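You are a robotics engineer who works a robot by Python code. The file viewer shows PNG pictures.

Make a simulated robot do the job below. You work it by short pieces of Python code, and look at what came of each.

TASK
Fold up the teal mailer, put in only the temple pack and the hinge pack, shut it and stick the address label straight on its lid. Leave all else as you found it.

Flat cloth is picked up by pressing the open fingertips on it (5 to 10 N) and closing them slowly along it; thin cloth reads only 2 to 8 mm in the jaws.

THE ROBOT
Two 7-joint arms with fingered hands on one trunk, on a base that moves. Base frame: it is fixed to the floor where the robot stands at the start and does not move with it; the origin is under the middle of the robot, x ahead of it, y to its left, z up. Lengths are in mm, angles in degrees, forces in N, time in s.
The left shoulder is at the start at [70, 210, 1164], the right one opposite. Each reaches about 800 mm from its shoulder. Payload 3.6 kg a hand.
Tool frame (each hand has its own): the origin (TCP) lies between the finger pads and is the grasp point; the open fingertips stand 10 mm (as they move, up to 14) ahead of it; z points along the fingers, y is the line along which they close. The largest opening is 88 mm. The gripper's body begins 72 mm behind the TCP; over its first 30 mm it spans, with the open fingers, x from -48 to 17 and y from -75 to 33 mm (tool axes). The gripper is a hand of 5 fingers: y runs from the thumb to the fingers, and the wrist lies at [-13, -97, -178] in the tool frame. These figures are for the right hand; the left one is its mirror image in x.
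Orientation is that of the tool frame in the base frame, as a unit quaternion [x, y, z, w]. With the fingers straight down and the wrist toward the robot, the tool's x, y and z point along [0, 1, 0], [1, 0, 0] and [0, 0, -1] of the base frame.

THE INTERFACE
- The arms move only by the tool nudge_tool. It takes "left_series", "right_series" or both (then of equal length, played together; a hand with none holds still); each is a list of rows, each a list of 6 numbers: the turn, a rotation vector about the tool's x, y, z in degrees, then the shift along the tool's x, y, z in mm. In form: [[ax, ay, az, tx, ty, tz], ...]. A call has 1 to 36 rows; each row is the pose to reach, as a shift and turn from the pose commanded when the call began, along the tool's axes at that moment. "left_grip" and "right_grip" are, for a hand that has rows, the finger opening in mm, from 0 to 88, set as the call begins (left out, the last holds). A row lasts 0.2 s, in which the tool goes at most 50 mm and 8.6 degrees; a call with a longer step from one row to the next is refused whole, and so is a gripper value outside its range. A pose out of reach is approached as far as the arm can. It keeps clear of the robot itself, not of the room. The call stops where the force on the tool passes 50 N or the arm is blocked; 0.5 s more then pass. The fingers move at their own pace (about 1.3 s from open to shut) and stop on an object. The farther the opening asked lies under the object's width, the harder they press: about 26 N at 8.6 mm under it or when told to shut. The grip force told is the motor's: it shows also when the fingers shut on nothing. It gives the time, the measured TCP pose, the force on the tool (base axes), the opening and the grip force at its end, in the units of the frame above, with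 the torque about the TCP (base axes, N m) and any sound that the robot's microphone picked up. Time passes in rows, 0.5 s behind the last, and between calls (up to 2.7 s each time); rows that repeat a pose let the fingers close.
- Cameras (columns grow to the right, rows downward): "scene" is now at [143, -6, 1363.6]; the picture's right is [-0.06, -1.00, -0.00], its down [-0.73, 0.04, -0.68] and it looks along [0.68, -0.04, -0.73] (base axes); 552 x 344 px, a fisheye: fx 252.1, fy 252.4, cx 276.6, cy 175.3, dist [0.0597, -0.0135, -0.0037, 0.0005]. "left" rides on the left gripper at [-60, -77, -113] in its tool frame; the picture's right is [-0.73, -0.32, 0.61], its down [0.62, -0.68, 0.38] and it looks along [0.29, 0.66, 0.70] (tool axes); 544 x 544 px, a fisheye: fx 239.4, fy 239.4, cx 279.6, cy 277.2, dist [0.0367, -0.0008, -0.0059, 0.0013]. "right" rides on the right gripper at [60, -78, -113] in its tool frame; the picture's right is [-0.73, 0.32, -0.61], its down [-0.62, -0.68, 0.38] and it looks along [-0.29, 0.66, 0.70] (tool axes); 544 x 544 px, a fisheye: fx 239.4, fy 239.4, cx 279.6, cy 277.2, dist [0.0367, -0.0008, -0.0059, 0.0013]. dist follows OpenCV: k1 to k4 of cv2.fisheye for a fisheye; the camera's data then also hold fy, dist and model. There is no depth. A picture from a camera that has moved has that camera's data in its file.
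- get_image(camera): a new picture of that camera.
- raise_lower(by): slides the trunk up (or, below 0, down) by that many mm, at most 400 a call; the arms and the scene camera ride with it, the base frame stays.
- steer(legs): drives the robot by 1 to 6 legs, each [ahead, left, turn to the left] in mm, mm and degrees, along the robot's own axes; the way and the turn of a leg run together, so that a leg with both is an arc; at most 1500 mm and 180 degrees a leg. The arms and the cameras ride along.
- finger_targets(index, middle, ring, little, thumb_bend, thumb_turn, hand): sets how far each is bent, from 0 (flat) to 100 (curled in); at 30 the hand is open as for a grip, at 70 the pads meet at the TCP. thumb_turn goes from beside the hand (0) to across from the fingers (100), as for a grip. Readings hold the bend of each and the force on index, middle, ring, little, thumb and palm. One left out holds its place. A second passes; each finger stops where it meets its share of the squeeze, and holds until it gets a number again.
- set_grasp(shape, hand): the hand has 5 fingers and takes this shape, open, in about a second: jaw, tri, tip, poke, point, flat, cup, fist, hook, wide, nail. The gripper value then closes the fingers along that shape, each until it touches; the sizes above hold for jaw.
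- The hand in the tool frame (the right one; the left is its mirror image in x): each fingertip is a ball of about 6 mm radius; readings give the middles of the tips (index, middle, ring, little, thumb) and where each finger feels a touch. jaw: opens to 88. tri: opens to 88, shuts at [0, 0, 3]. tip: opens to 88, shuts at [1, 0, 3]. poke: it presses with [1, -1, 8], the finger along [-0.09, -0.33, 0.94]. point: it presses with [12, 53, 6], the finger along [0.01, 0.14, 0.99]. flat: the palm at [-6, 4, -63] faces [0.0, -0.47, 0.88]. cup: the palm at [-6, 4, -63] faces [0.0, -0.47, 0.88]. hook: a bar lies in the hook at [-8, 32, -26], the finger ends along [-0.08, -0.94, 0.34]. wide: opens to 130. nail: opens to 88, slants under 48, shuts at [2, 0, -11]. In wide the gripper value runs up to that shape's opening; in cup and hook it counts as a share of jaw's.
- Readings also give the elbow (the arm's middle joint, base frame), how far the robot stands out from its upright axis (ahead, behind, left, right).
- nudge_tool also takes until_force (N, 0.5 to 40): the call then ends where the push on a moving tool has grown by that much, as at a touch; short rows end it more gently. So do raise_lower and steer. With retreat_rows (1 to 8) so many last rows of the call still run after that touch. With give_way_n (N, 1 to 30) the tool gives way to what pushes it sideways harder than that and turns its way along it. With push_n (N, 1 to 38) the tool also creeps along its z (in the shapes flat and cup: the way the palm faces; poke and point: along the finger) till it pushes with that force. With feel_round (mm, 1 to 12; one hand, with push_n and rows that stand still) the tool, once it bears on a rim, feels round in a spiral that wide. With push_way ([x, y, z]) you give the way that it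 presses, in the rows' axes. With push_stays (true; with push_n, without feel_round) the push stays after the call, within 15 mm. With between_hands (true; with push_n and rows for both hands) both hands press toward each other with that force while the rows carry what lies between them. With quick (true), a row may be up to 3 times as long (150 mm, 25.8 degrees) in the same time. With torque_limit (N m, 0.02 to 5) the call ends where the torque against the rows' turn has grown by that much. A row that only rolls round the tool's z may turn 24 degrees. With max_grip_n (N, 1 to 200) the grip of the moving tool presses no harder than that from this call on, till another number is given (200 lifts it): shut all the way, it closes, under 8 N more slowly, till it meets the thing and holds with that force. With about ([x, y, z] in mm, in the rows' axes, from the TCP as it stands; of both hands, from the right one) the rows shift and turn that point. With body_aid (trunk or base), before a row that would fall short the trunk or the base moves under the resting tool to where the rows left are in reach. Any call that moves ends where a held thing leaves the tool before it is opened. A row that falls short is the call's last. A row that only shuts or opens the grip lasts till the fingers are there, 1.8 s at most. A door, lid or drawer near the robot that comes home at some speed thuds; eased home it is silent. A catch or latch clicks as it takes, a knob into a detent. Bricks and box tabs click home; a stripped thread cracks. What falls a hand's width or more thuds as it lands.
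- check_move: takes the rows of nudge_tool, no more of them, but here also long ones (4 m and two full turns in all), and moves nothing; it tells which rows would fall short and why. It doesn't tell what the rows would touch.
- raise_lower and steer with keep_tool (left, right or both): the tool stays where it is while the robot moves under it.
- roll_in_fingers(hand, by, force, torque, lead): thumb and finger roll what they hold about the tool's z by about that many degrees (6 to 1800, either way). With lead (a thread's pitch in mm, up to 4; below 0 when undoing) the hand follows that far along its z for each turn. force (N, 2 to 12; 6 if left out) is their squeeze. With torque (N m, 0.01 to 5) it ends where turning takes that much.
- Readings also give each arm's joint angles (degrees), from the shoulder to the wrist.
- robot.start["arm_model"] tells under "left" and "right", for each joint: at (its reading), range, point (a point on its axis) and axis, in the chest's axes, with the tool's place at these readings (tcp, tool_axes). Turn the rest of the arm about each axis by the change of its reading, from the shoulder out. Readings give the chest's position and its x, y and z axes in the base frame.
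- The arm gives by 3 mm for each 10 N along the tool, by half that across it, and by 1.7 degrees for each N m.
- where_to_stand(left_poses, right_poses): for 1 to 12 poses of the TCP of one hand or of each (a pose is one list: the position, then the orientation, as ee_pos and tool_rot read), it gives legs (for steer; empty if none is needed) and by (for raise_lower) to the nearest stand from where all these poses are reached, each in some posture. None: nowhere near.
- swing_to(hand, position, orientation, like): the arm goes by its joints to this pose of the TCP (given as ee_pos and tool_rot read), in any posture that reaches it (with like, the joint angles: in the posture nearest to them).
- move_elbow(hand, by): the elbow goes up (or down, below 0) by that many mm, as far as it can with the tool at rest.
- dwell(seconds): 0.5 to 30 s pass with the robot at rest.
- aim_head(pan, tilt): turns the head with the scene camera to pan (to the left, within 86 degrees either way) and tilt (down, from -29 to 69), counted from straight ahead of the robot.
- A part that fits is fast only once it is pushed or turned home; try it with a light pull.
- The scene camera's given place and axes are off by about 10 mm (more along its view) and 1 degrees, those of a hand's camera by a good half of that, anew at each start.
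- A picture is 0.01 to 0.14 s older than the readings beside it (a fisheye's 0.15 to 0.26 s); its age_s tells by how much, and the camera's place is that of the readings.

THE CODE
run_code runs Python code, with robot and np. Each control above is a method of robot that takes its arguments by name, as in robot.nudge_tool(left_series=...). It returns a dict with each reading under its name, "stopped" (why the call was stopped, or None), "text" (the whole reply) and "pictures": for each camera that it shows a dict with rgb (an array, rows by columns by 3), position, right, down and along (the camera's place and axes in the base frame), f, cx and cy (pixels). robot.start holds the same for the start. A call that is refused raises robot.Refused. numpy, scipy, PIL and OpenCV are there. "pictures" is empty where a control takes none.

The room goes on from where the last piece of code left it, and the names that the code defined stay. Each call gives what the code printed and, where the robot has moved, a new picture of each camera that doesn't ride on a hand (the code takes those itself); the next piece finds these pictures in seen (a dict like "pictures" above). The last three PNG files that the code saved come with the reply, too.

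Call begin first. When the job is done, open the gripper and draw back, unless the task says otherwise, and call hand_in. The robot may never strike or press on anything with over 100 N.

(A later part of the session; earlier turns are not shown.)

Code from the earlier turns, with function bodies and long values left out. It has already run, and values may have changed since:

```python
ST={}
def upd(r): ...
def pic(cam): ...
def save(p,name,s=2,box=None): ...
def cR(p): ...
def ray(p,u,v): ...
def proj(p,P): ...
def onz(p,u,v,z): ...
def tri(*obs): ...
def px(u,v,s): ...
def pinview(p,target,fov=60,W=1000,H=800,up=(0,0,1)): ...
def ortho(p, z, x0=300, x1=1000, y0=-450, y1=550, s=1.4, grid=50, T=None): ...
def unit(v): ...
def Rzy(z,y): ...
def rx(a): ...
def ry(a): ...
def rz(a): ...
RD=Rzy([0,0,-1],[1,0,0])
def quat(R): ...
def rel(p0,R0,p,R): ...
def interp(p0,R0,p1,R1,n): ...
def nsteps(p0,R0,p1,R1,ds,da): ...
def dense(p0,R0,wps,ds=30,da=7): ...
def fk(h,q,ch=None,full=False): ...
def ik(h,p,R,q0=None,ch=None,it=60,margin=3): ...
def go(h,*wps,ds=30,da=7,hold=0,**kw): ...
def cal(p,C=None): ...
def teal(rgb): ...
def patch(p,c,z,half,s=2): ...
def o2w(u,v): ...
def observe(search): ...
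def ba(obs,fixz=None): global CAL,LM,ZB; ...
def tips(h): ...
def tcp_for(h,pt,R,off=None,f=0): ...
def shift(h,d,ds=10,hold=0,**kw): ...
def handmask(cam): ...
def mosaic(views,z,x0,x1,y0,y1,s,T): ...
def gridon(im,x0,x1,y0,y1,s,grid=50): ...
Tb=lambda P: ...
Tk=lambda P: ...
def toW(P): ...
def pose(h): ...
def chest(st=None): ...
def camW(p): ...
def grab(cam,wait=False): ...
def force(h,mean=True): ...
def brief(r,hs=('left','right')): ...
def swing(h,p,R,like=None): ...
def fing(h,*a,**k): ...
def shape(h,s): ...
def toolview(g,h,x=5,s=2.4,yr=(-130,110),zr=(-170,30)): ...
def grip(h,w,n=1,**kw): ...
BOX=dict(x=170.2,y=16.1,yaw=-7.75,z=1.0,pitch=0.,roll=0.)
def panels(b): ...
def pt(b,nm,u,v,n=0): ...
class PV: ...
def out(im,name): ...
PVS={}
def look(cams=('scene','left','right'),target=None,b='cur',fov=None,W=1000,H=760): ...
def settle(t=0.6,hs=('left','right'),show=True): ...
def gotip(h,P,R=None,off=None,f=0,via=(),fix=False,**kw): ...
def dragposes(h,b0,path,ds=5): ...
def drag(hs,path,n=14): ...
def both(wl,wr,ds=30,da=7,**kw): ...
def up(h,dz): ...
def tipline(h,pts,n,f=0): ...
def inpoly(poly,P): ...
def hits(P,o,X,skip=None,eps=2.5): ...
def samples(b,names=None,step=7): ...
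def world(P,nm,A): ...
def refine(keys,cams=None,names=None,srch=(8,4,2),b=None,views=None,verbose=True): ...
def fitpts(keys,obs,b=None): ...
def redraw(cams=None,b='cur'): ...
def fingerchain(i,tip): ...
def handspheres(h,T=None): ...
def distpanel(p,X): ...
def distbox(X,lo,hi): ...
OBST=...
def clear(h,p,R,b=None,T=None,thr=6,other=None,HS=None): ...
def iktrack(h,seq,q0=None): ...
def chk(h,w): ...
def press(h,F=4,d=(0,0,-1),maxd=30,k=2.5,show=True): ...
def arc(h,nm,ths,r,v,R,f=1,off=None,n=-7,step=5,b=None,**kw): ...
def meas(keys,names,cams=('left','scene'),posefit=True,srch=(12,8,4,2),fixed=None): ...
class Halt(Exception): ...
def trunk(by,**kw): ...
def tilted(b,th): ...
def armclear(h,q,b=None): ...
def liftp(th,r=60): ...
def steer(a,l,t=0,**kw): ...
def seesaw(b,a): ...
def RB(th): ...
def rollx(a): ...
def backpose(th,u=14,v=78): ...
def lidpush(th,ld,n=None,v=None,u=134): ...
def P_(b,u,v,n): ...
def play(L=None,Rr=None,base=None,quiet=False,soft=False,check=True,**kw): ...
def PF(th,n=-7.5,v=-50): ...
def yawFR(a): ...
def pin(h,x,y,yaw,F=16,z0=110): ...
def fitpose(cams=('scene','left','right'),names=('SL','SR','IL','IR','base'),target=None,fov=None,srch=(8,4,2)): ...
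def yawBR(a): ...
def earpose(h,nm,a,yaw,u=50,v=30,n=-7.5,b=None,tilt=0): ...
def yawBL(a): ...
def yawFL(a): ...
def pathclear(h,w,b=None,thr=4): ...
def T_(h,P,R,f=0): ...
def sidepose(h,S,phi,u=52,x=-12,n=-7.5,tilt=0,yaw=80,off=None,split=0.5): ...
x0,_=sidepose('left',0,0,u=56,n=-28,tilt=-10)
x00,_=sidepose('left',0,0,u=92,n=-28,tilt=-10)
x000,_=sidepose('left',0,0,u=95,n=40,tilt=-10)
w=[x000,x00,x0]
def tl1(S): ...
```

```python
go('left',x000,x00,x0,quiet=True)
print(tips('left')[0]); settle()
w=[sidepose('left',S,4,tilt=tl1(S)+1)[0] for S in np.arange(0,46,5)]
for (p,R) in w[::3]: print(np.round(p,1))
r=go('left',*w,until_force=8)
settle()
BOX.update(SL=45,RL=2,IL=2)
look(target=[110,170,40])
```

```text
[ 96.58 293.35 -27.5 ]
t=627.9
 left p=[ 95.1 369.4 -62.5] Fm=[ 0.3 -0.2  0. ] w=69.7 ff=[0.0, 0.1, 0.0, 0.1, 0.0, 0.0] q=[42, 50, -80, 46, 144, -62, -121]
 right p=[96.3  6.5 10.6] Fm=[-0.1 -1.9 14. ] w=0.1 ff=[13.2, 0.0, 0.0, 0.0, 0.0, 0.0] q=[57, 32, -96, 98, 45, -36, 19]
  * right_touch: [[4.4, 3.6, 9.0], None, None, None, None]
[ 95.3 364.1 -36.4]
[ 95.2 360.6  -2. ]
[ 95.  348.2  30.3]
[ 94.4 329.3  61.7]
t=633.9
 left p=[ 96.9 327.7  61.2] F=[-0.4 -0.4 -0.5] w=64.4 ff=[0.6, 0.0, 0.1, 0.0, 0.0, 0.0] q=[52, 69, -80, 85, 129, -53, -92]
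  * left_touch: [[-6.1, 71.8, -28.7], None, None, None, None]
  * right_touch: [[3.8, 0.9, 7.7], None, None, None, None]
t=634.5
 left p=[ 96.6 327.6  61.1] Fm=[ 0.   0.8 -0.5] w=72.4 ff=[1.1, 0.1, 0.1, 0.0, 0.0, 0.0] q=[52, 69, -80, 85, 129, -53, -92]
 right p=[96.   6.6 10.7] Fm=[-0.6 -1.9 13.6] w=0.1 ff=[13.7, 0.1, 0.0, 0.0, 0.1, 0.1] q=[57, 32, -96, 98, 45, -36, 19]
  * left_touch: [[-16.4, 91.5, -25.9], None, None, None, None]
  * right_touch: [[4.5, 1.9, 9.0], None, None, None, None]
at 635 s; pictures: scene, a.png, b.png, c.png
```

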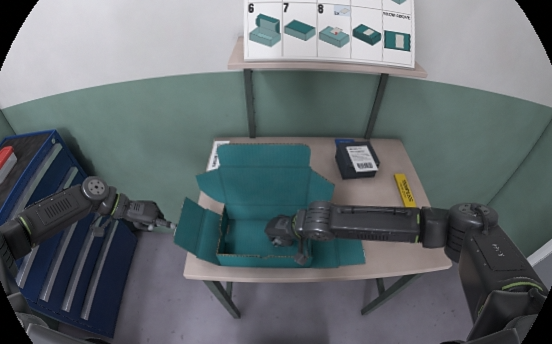

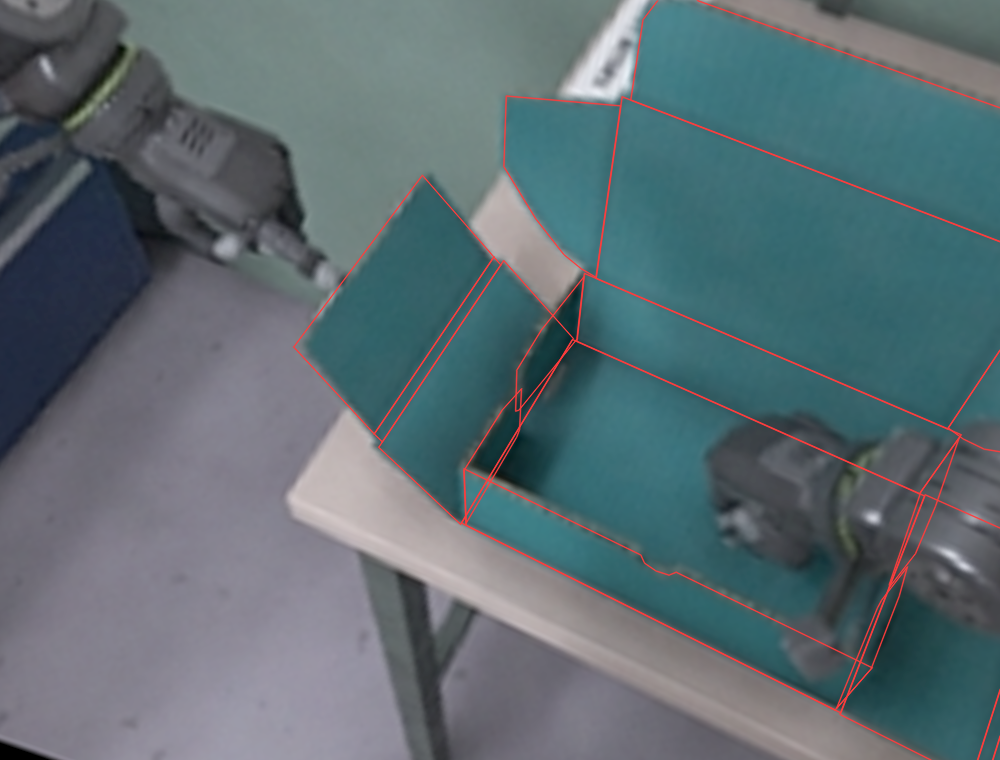

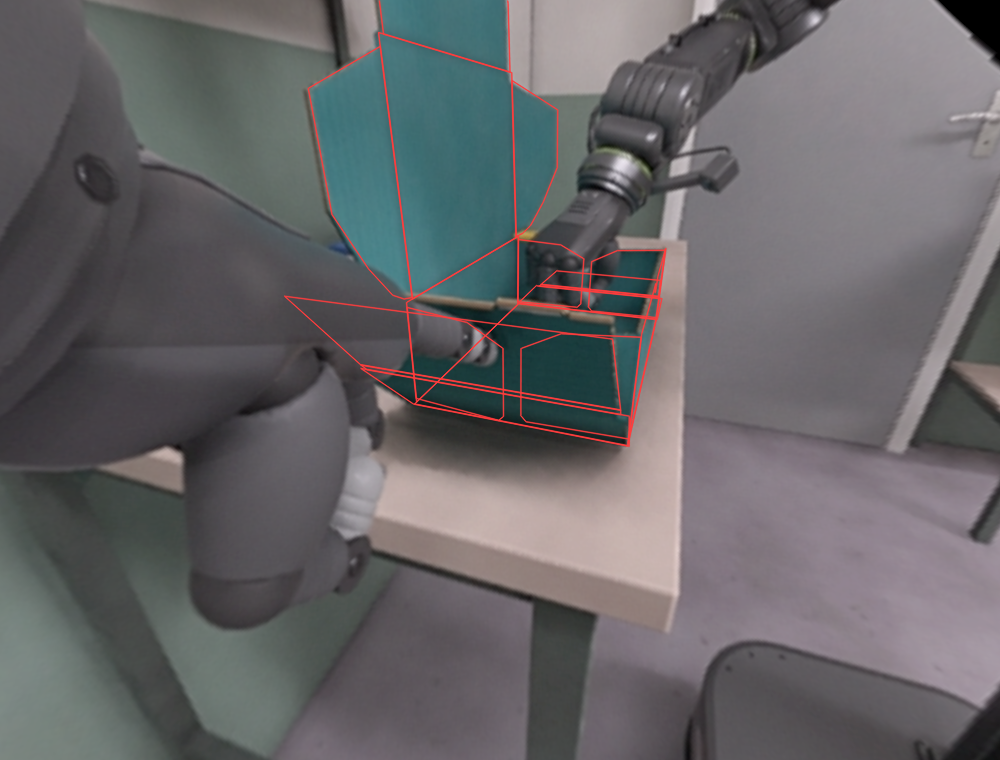

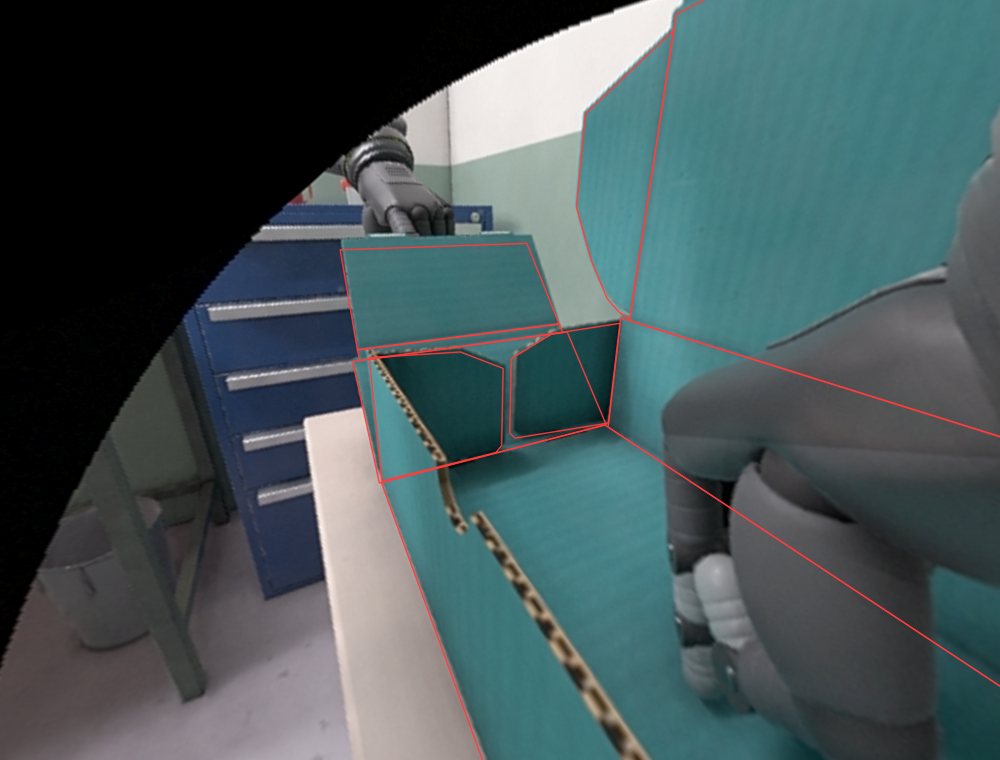

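```python
OFFL=np.array([-10.5,81.5,-21.3])
w=[sidepose('left',S,4,tilt=tl1(S)+1,off=OFFL)[0] for S in np.arange(50,91,5)]
w+=[sidepose('left',90,ph,tilt=ph*0.25,off=OFFL)[0] for ph in np.arange(10,41,10)]
for S,ph in((70,4),(90,4),(90,40)):
    (p,R),b=sidepose('left',S,ph,tilt=tl1(S)+ph*0.25,off=OFFL); print(S,ph,clear('left',p,R,b,other=pose('right')))
r=go('left',*w,until_force=6)
settle()
BOX.update(SL=90,RL=20,IL=20)
look(target=[110,150,70])
```

```text
70 4 ['IL/idx3:-3']
90 4 ['IL/idx3:-2']
90 40 ['IL/idx3:0']
t=640.8
 left p=[ 89.6 209.5 117.4] F=[-0.6  1.9  1. ] w=68.2 ff=[1.7, 0.0, 0.0, 0.0, 0.0, 0.0] q=[69, 61, -89, 109, 91, -55, -38]
  * left_touch: [[-14.4, 84.8, -17.7], None, None, None, None]
  * right_touch: [[5.8, -5.6, 5.7], None, None, None, None]
t=641.4
 left p=[ 89.4 209.7 118.6] Fm=[-0.1  1.7  1.2] w=66.8 ff=[2.1, 0.0, 0.0, 0.0, 0.1, 0.0] q=[69, 61, -89, 109, 91, -55, -38]
 right p=[95.4  6.   8.1] Fm=[-1.3 -3.5  8.8] w=0.1 ff=[9.3, 0.0, 0.0, 0.0, 0.1, 0.1] q=[57, 32, -96, 98, 45, -36, 19]
  * left_touch: [[-11.5, 83.5, -16.8], None, None, None, None]
  * right_touch: [[5.6, -4.6, 5.6], None, None, None, None]
at 641 s; pictures: scene, a.png, b.png, c.png
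```

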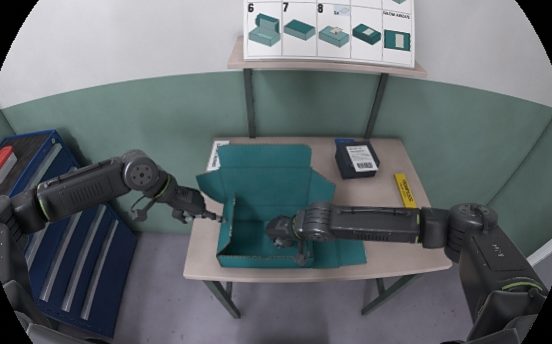

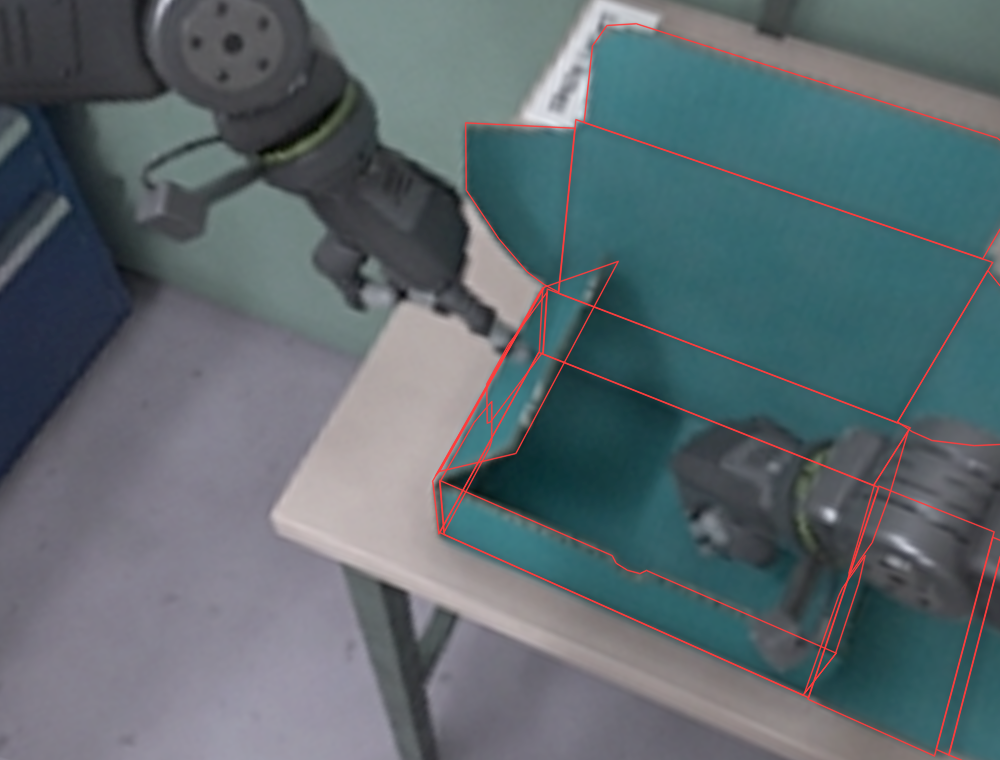

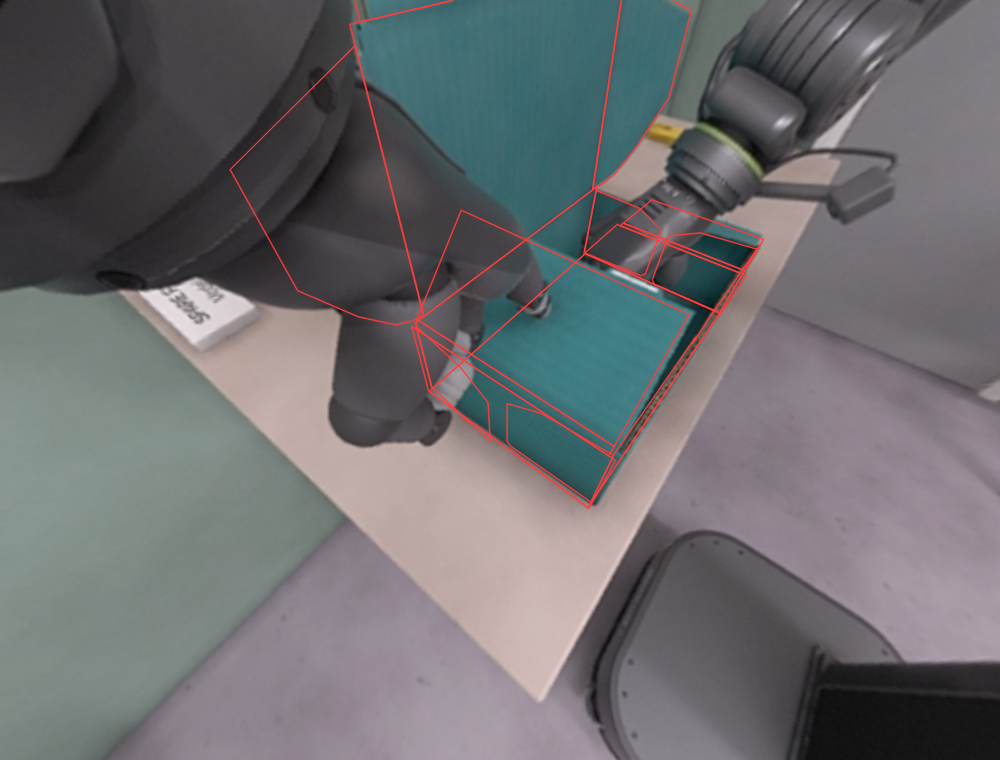

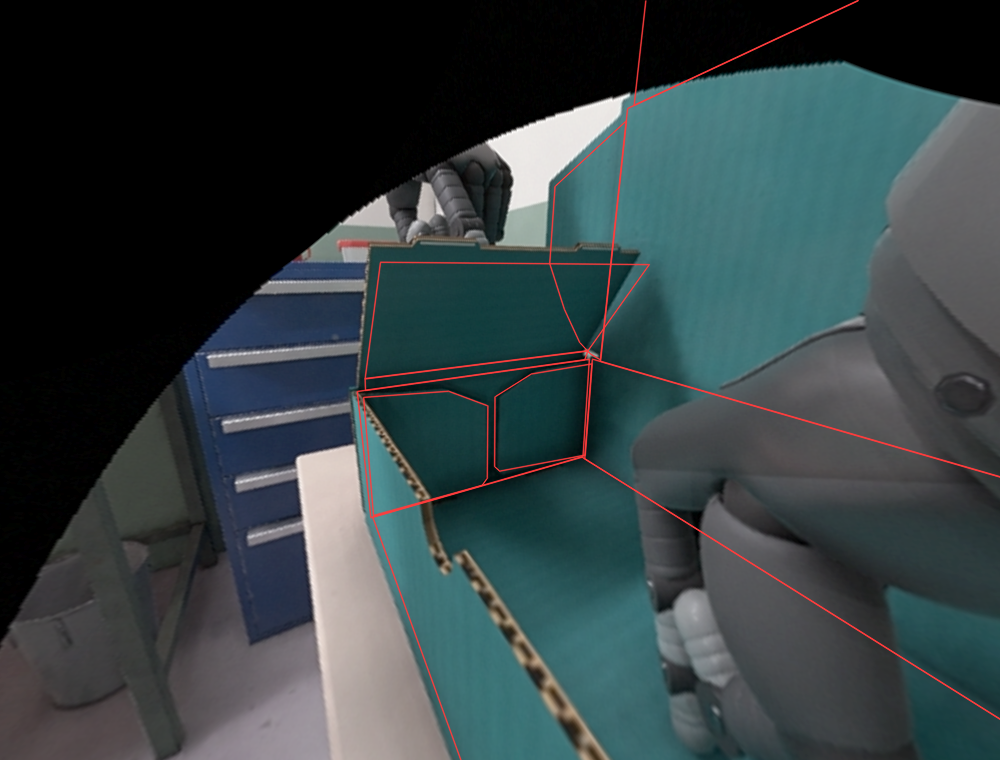

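```python
BOX.update(RL=16,IL=16)
refine('x y yaw SL RL IL F lid',srch=(8,4,2))
redraw(['scene','left','right'])
print(tips('right')[0],ST['right_fingertips'][0])
```

```text
{'x': 101.8, 'y': 33.9, 'yaw': -0.2, 'SL': 89.9, 'RL': -25.1, 'IL': 65.0, 'F': 93.3, 'lid': -2.2} n [574, 307, 351] med 0.54
[89.42  1.42  8.19] [3.0, -6.9, -0.1]
at 641 s; pictures: a.png, b.png, c.png
```

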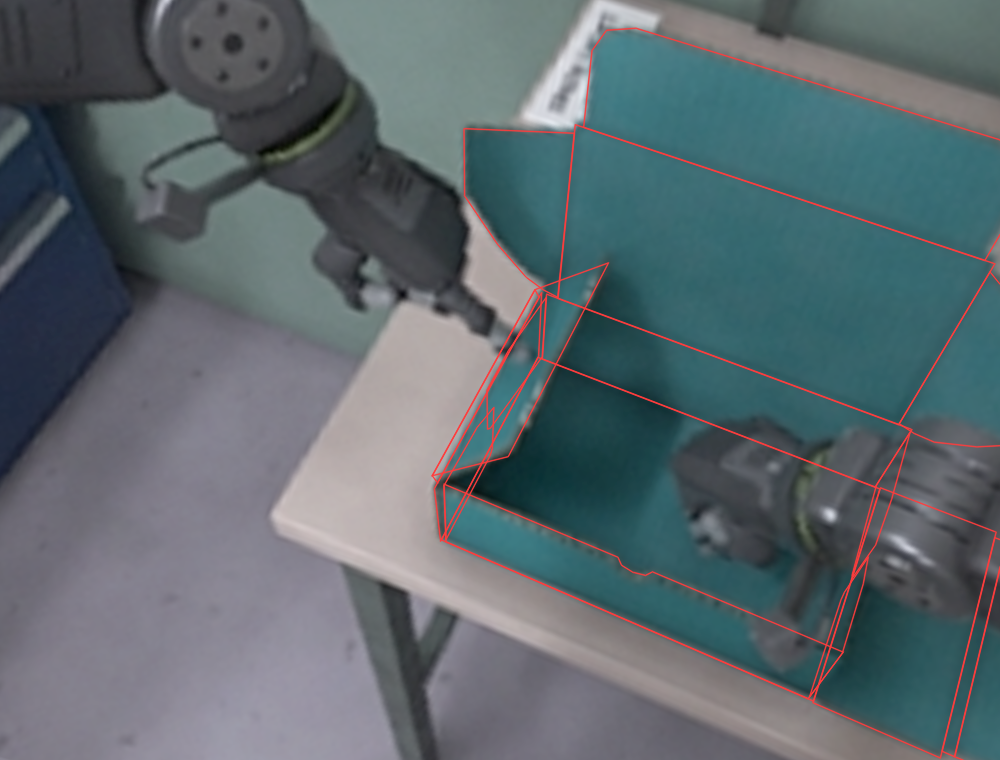

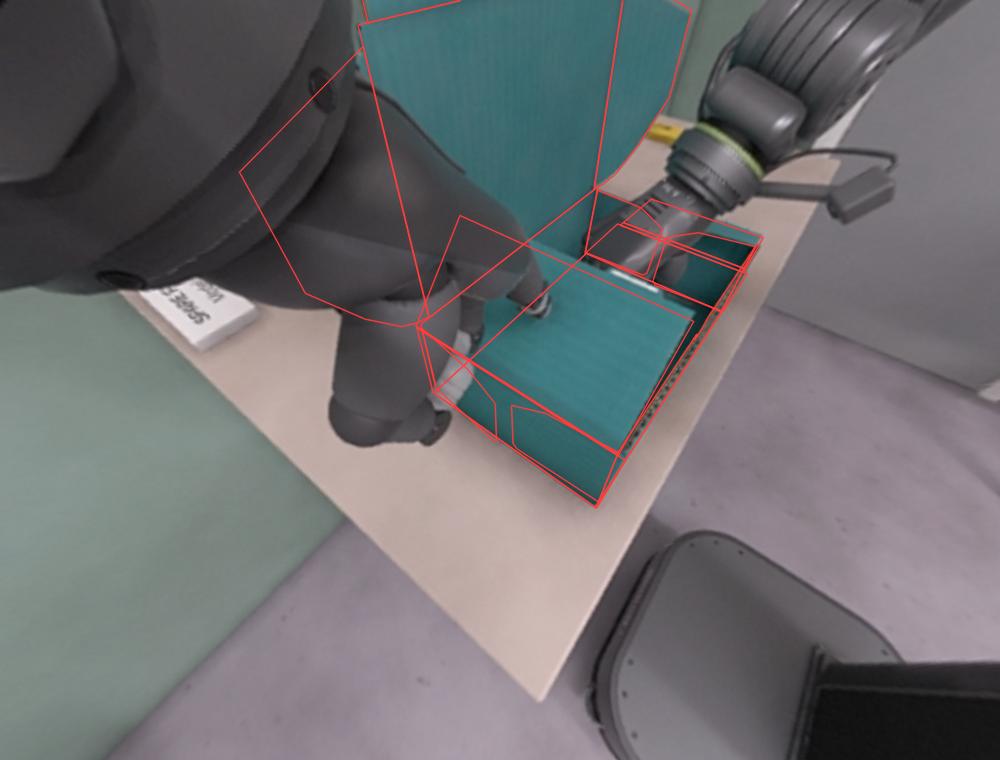

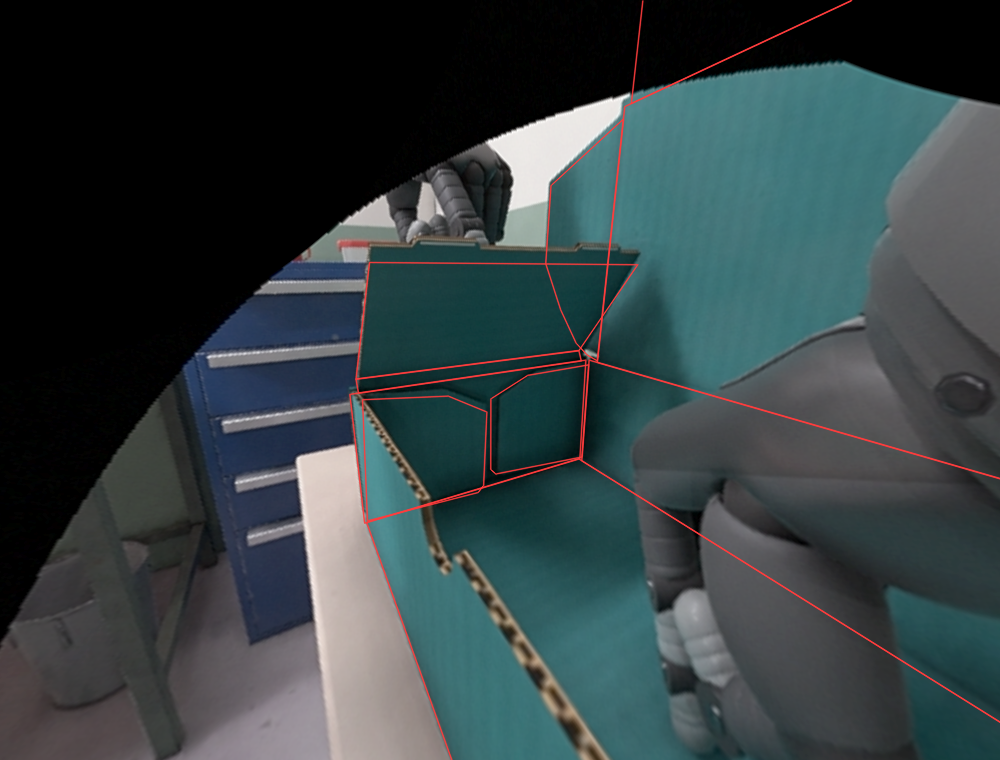

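```python
BOX.update(RL=16.5,IL=16.5,SL=90,F=92)
print(PVS['right'].uv(pt(BOX,'IL',70.8,-68.5)),PVS['right'].uv(pt(BOX,'IL',70.8,68.5)))
for ph in (50,70,90,110,125,140,155,170):
  for tl in (ph*0.25,ph*0.35,ph*0.45):
    (p,R),b=sidepose('left',90,ph,tilt=tl,off=OFFL); print(ph,round(tl),np.round(p),clear('left',p,R,b,other=pose('right')))
```

```text
[366.75 246.48] [636.07 253.74]
50 12 [ 86. 199. 116.] ['IL/idx3:1']
50 18 [ 86. 199. 124.] ['IL/idx3:2']
50 22 [ 86. 199. 131.] ['IL/idx3:2']
70 18 [ 86. 187. 109.] ['IL/idx3:-1']
70 24 [ 86. 186. 119.] ['IL/idx3:0']
70 32 [ 87. 183. 129.] ['IL/idx3:1']
90 22 [ 86. 180.  98.] ['IL/idx3:-3']
90 31 [ 87. 177. 111.] ['IL/idx3:-1']
90 40 [ 88. 172. 123.] ['IL/idx3:-0']
110 28 [ 86. 178.  86.] ['IL/idx3:-4']
110 38 [ 87. 173. 101.] ['IL/idx3:-3']
110 50 [ 89. 165. 115.] ['IL/idx3:-2']
125 31 [ 87. 181.  78.] ['SL/mid1:3', 'RL/mid1:0', 'IL/idx3:-5', 'IL/mid1:0']
125 44 [ 88. 174.  95.] ['IL/idx3:-4']
125 56 [ 90. 163. 110.] ['tuck/wrist:5', 'IL/idx3:-3']
140 35 [ 87. 186.  71.] ['SL/mid1:-6', 'SL/ring2:4', 'RL/mid1:-6', 'RL/ring1:4', 'IL/idx3:-6', 'IL/mid1:-2']
140 49 [ 89. 177.  89.] ['SL/mid1:6', 'RL/mid1:1', 'IL/idx3:-5', 'IL/mid2:1']
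140 63 [ 91. 164. 104.] ['tuck/wrist:-0', 'IL/idx3:-4']
155 39 [ 87. 194.  66.] ['SL/mid1:-5', 'SL/ring1:4', 'RL/mid1:-5', 'RL/idx1:2', 'RL/ring1:4', 'IL/idx3:-7', 'IL/mid1:-1']
155 54 [ 89. 183.  85.] ['tuck/wrist:6', 'SL/mid1:-3', 'SL/ring1:5', 'RL/mid1:-4', 'RL/ring1:5', 'IL/idx3:-6', 'IL/mid1:-2']
155 70 [ 92. 166. 101.] ['lid/wrist:2', 'tuck/wrist:-6', 'RL/mid1:5', 'IL/idx3:-5', 'IL/mid2:5']
170 42 [ 88. 204.  64.] ['FL/idx1:-1', 'SL/mid1:-2', 'SL/idx1:-2', 'SL/ring1:5', 'SL/palm:6', 'RL/idx1:-7', 'RL/mid1:-2', 'RL/palm:5', 'RL/ring1:5', 'IL/idx1:-9', 'IL/mid1:3', 'IL/palm:5']
170 59 [ 90. 190.  84.] ['tuck/wrist:1', 'SL/mid1:-5', 'SL/ring1:3', 'RL/mid1:-5', 'RL/ring1:3', 'IL/idx3:-6', 'IL/mid1:-2', 'IL/ring1:5']
170 76 [ 94. 170.  99.] ['lid/wrist:-9', 'tuck/wrist:-11', 'SL/mid1:3', 'RL/mid1:-2', 'IL/idx3:-5', 'IL/mid1:-2', 'other/wrist:-4']
at 641 s; pictures: none, as the robot has not moved
```

```python
w=[sidepose('left',90,ph,tilt=ph*0.28,off=OFFL)[0] for ph in np.arange(45,91,7.5)]
r=go('left',*w,until_force=5)
settle()
BOX.update(RL=42,IL=42)
look(target=[100,110,70],fov={'scene':32,'left':90,'right':80})
refine('x y yaw SL IL F B lid',srch=(8,4,2))
redraw(['scene','left','right'])
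```

```text
t=643.7
 left p=[ 87.5 178.1 102.3] F=[-0.3  1.9  2.3] w=68.8 ff=[1.6, 0.0, 0.1, 0.1, 0.1, 0.1] q=[74, 48, -96, 108, 77, -66, -19]
  * left_touch: [[-2.0, 81.5, -16.5], None, None, None, None]
  * right_touch: [[5.6, -0.3, 7.8], None, None, None, None]
t=644.6
 left p=[ 86.5 177.1 103. ] Fm=[ 0.4 -0.5  1.8] w=67.4 ff=[1.9, 0.0, 0.1, 0.1, 0.0, 0.0] q=[74, 48, -96, 109, 77, -66, -19]
 right p=[94.1  4.2 11.7] Fm=[-3.8 -5.2 15.1] w=0.1 ff=[15.9, 0.1, 0.1, 0.0, 0.1, 0.0] q=[57, 32, -96, 99, 46, -36, 19]
  * left_touch: [[-11.4, 80.1, -14.3], None, None, None, None]
  * right_touch: [[3.8, 3.1, 9.0], None, None, None, None]
{'x': 103.6, 'y': 36.1, 'yaw': -0.2, 'SL': 88.4, 'IL': 44.8, 'F': 90.8, 'B': 89.9, 'lid': -2.3} n [526, 281, 320] med 0.52
at 645 s; pictures: scene, a.png, b.png, c.png
```

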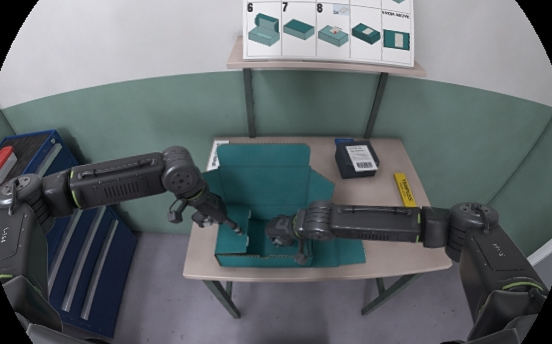

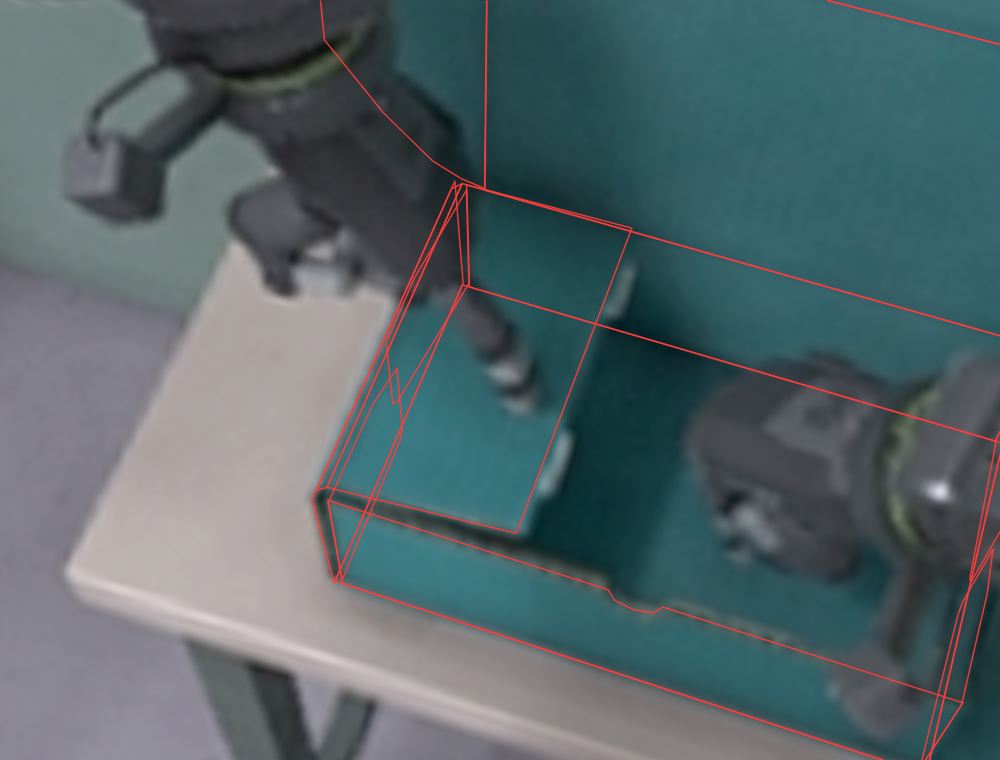

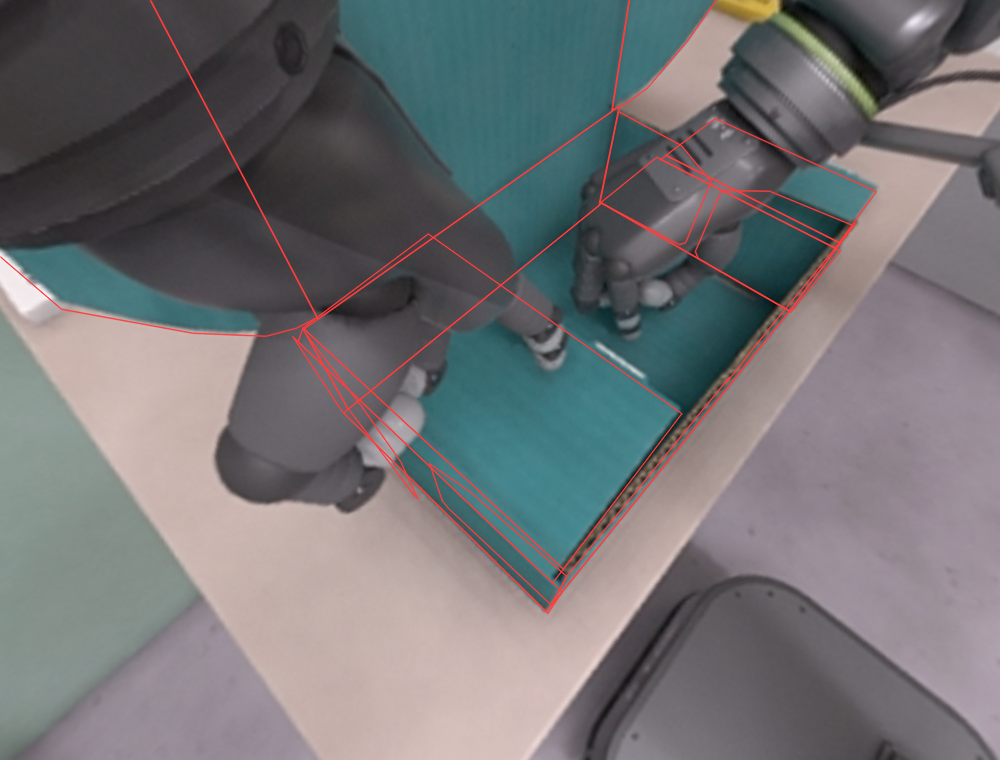

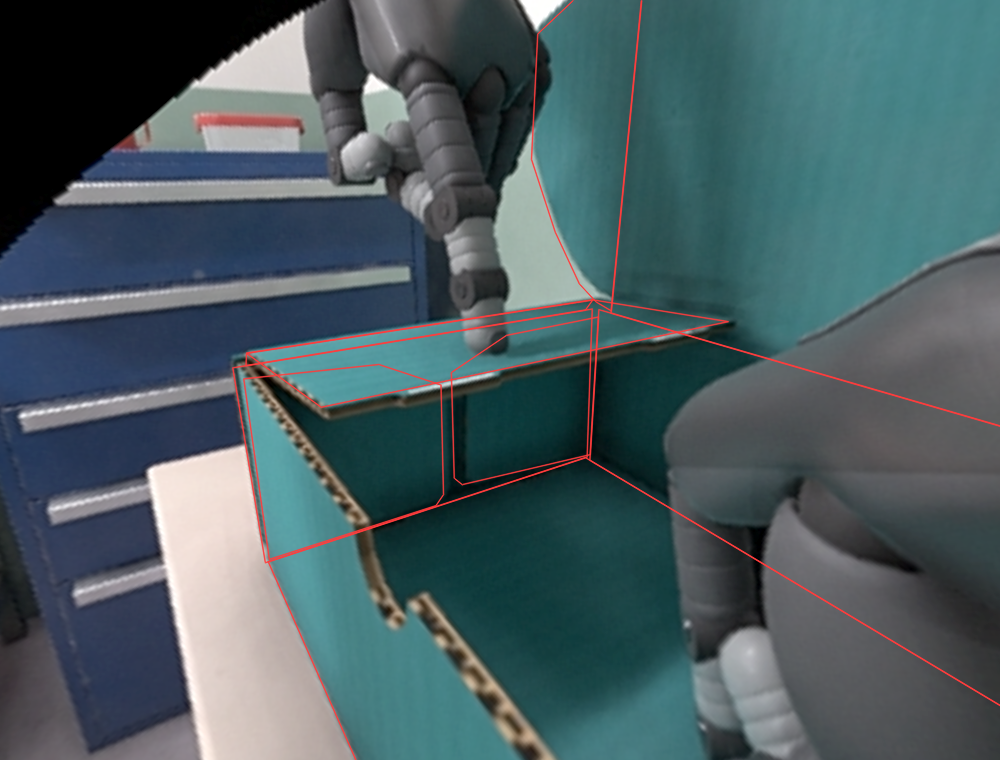

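```python
w=[sidepose('left',90,ph,tilt=25+(ph-90)*0.5,off=OFFL,u=54)[0] for ph in np.arange(95,123,5.4)]
r=go('left',*w,until_force=5)
settle()
BOX.update(RL=60,IL=58,SL=85)
look(target=[100,110,70],fov={'scene':32,'left':90,'right':80})
refine('x y yaw SL IL F',srch=(10,5,2))
redraw(['scene','left','right'])
```

```text
t=646.6
 left p=[ 91.4 175.   91.1] F=[ 0.6 -0.3  1.8] w=69.7 ff=[1.3, 0.0, 0.0, 0.0, 0.0, 0.0] q=[80, 36, -107, 101, 77, -74, -11]
  * left_touch: [[-10.3, 82.2, -16.2], None, None, None, None]
  * right_touch: [[3.4, 7.0, 9.8], None, None, None, None]
t=647.6
 left p=[ 88.8 174.   91.7] Fm=[-0.4 -1.   1.4] w=65.8 ff=[2.5, 0.0, 0.0, 0.0, 0.0, 0.0] q=[80, 36, -107, 101, 77, -74, -11]
 right p=[95.   7.4 12. ] Fm=[-1.9 -2.  15.5] w=0.1 ff=[15.8, 0.0, 0.0, 0.0, 0.0, 0.1] q=[56, 32, -96, 98, 45, -35, 19]
  * left_touch: [[-1.0, 76.9, -12.6], None, None, None, None]
  * right_touch: [[4.0, 5.5, 10.1], None, None, None, None]
{'x': 107.6, 'y': 40.1, 'yaw': -0.2, 'SL': 85.7, 'IL': 55.6, 'F': 90.7} n [438, 152, 308] med 0.49
at 650 s; pictures: scene, a.png, b.png, c.png
```

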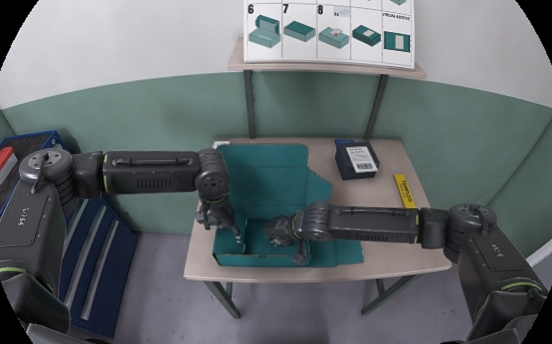

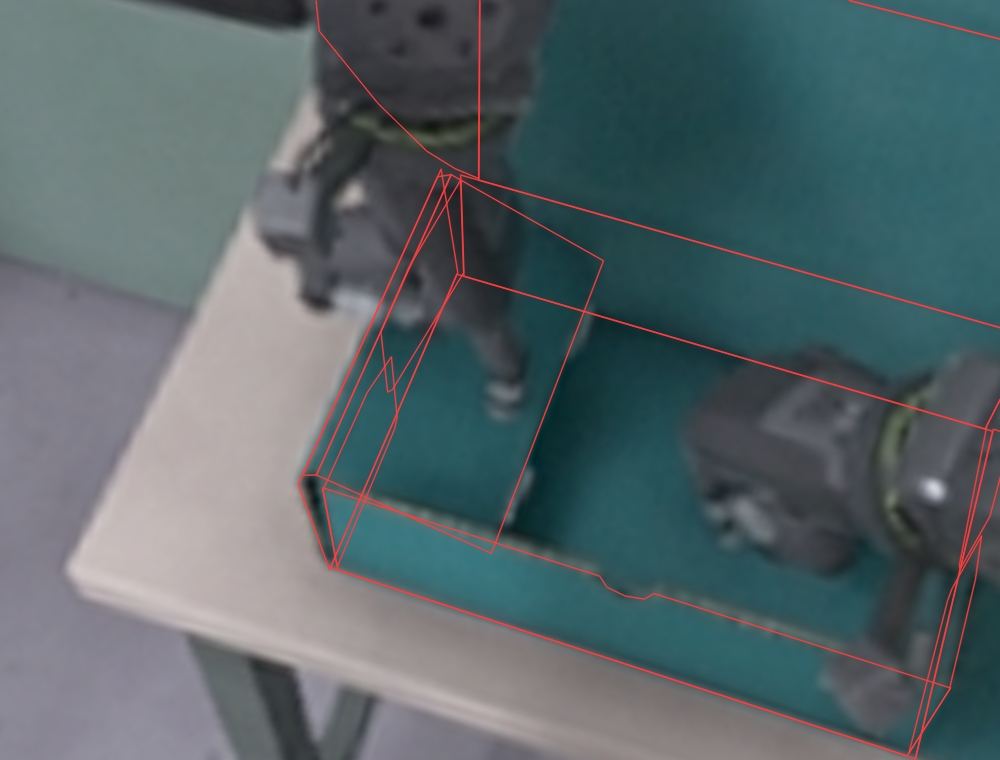

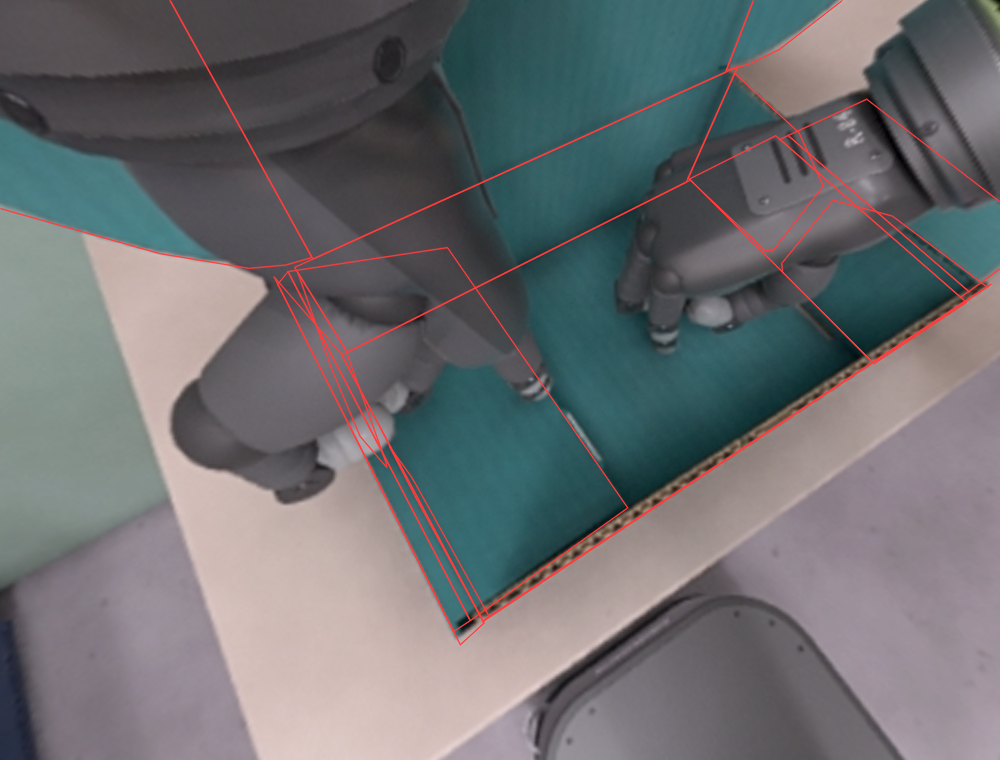

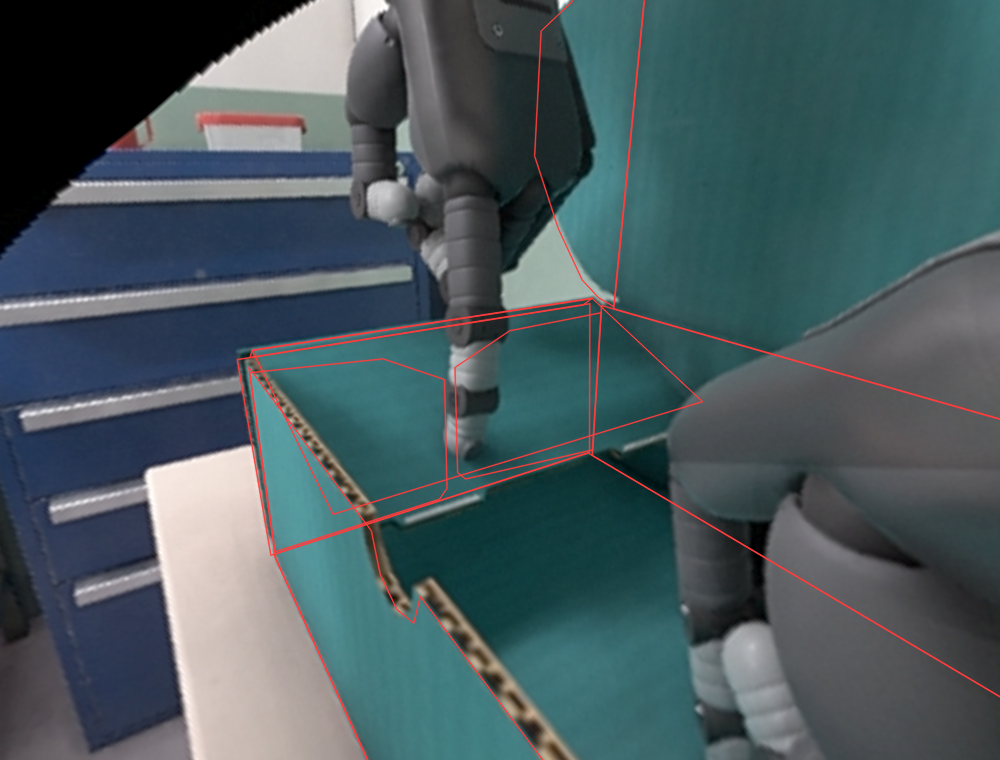

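```python
w=[sidepose('left',88,ph,tilt=25+(ph-90)*0.5,off=OFFL,u=54)[0] for ph in (110,95,80)]
p,R=w[-1]
R2=rz(-80)@ry(0)@RD
w+=[(p+[0,15,25],R),(np.array([88,200,160.]),R2)]
go('left',*w,quiet=True)
shape('left','jaw')
settle()
BOX.update(RL=45,IL=40,SL=70)
look(target=[100,130,70],fov={'scene':36,'left':90,'right':80})
```

```text
t=654.0
 left p=[ 88.4 201.4 160. ] Fm=[0.  0.1 0.2] w=85.2 ff=[0.0, 0.0, 0.0, 0.0, 0.0, 0.0] q=[76, 66, -94, 112, 104, -48, -44]
 right p=[95.9  7.1  7.9] Fm=[0.7 1.7 7.1] w=0.1 ff=[6.7, 0.0, 0.1, 0.0, 0.0, 0.0] q=[56, 32, -96, 98, 45, -36, 19]
  * right_touch: [[6.2, -6.3, 5.6], None, None, None, None]
at 654 s; pictures: scene, a.png, b.png, c.png
```

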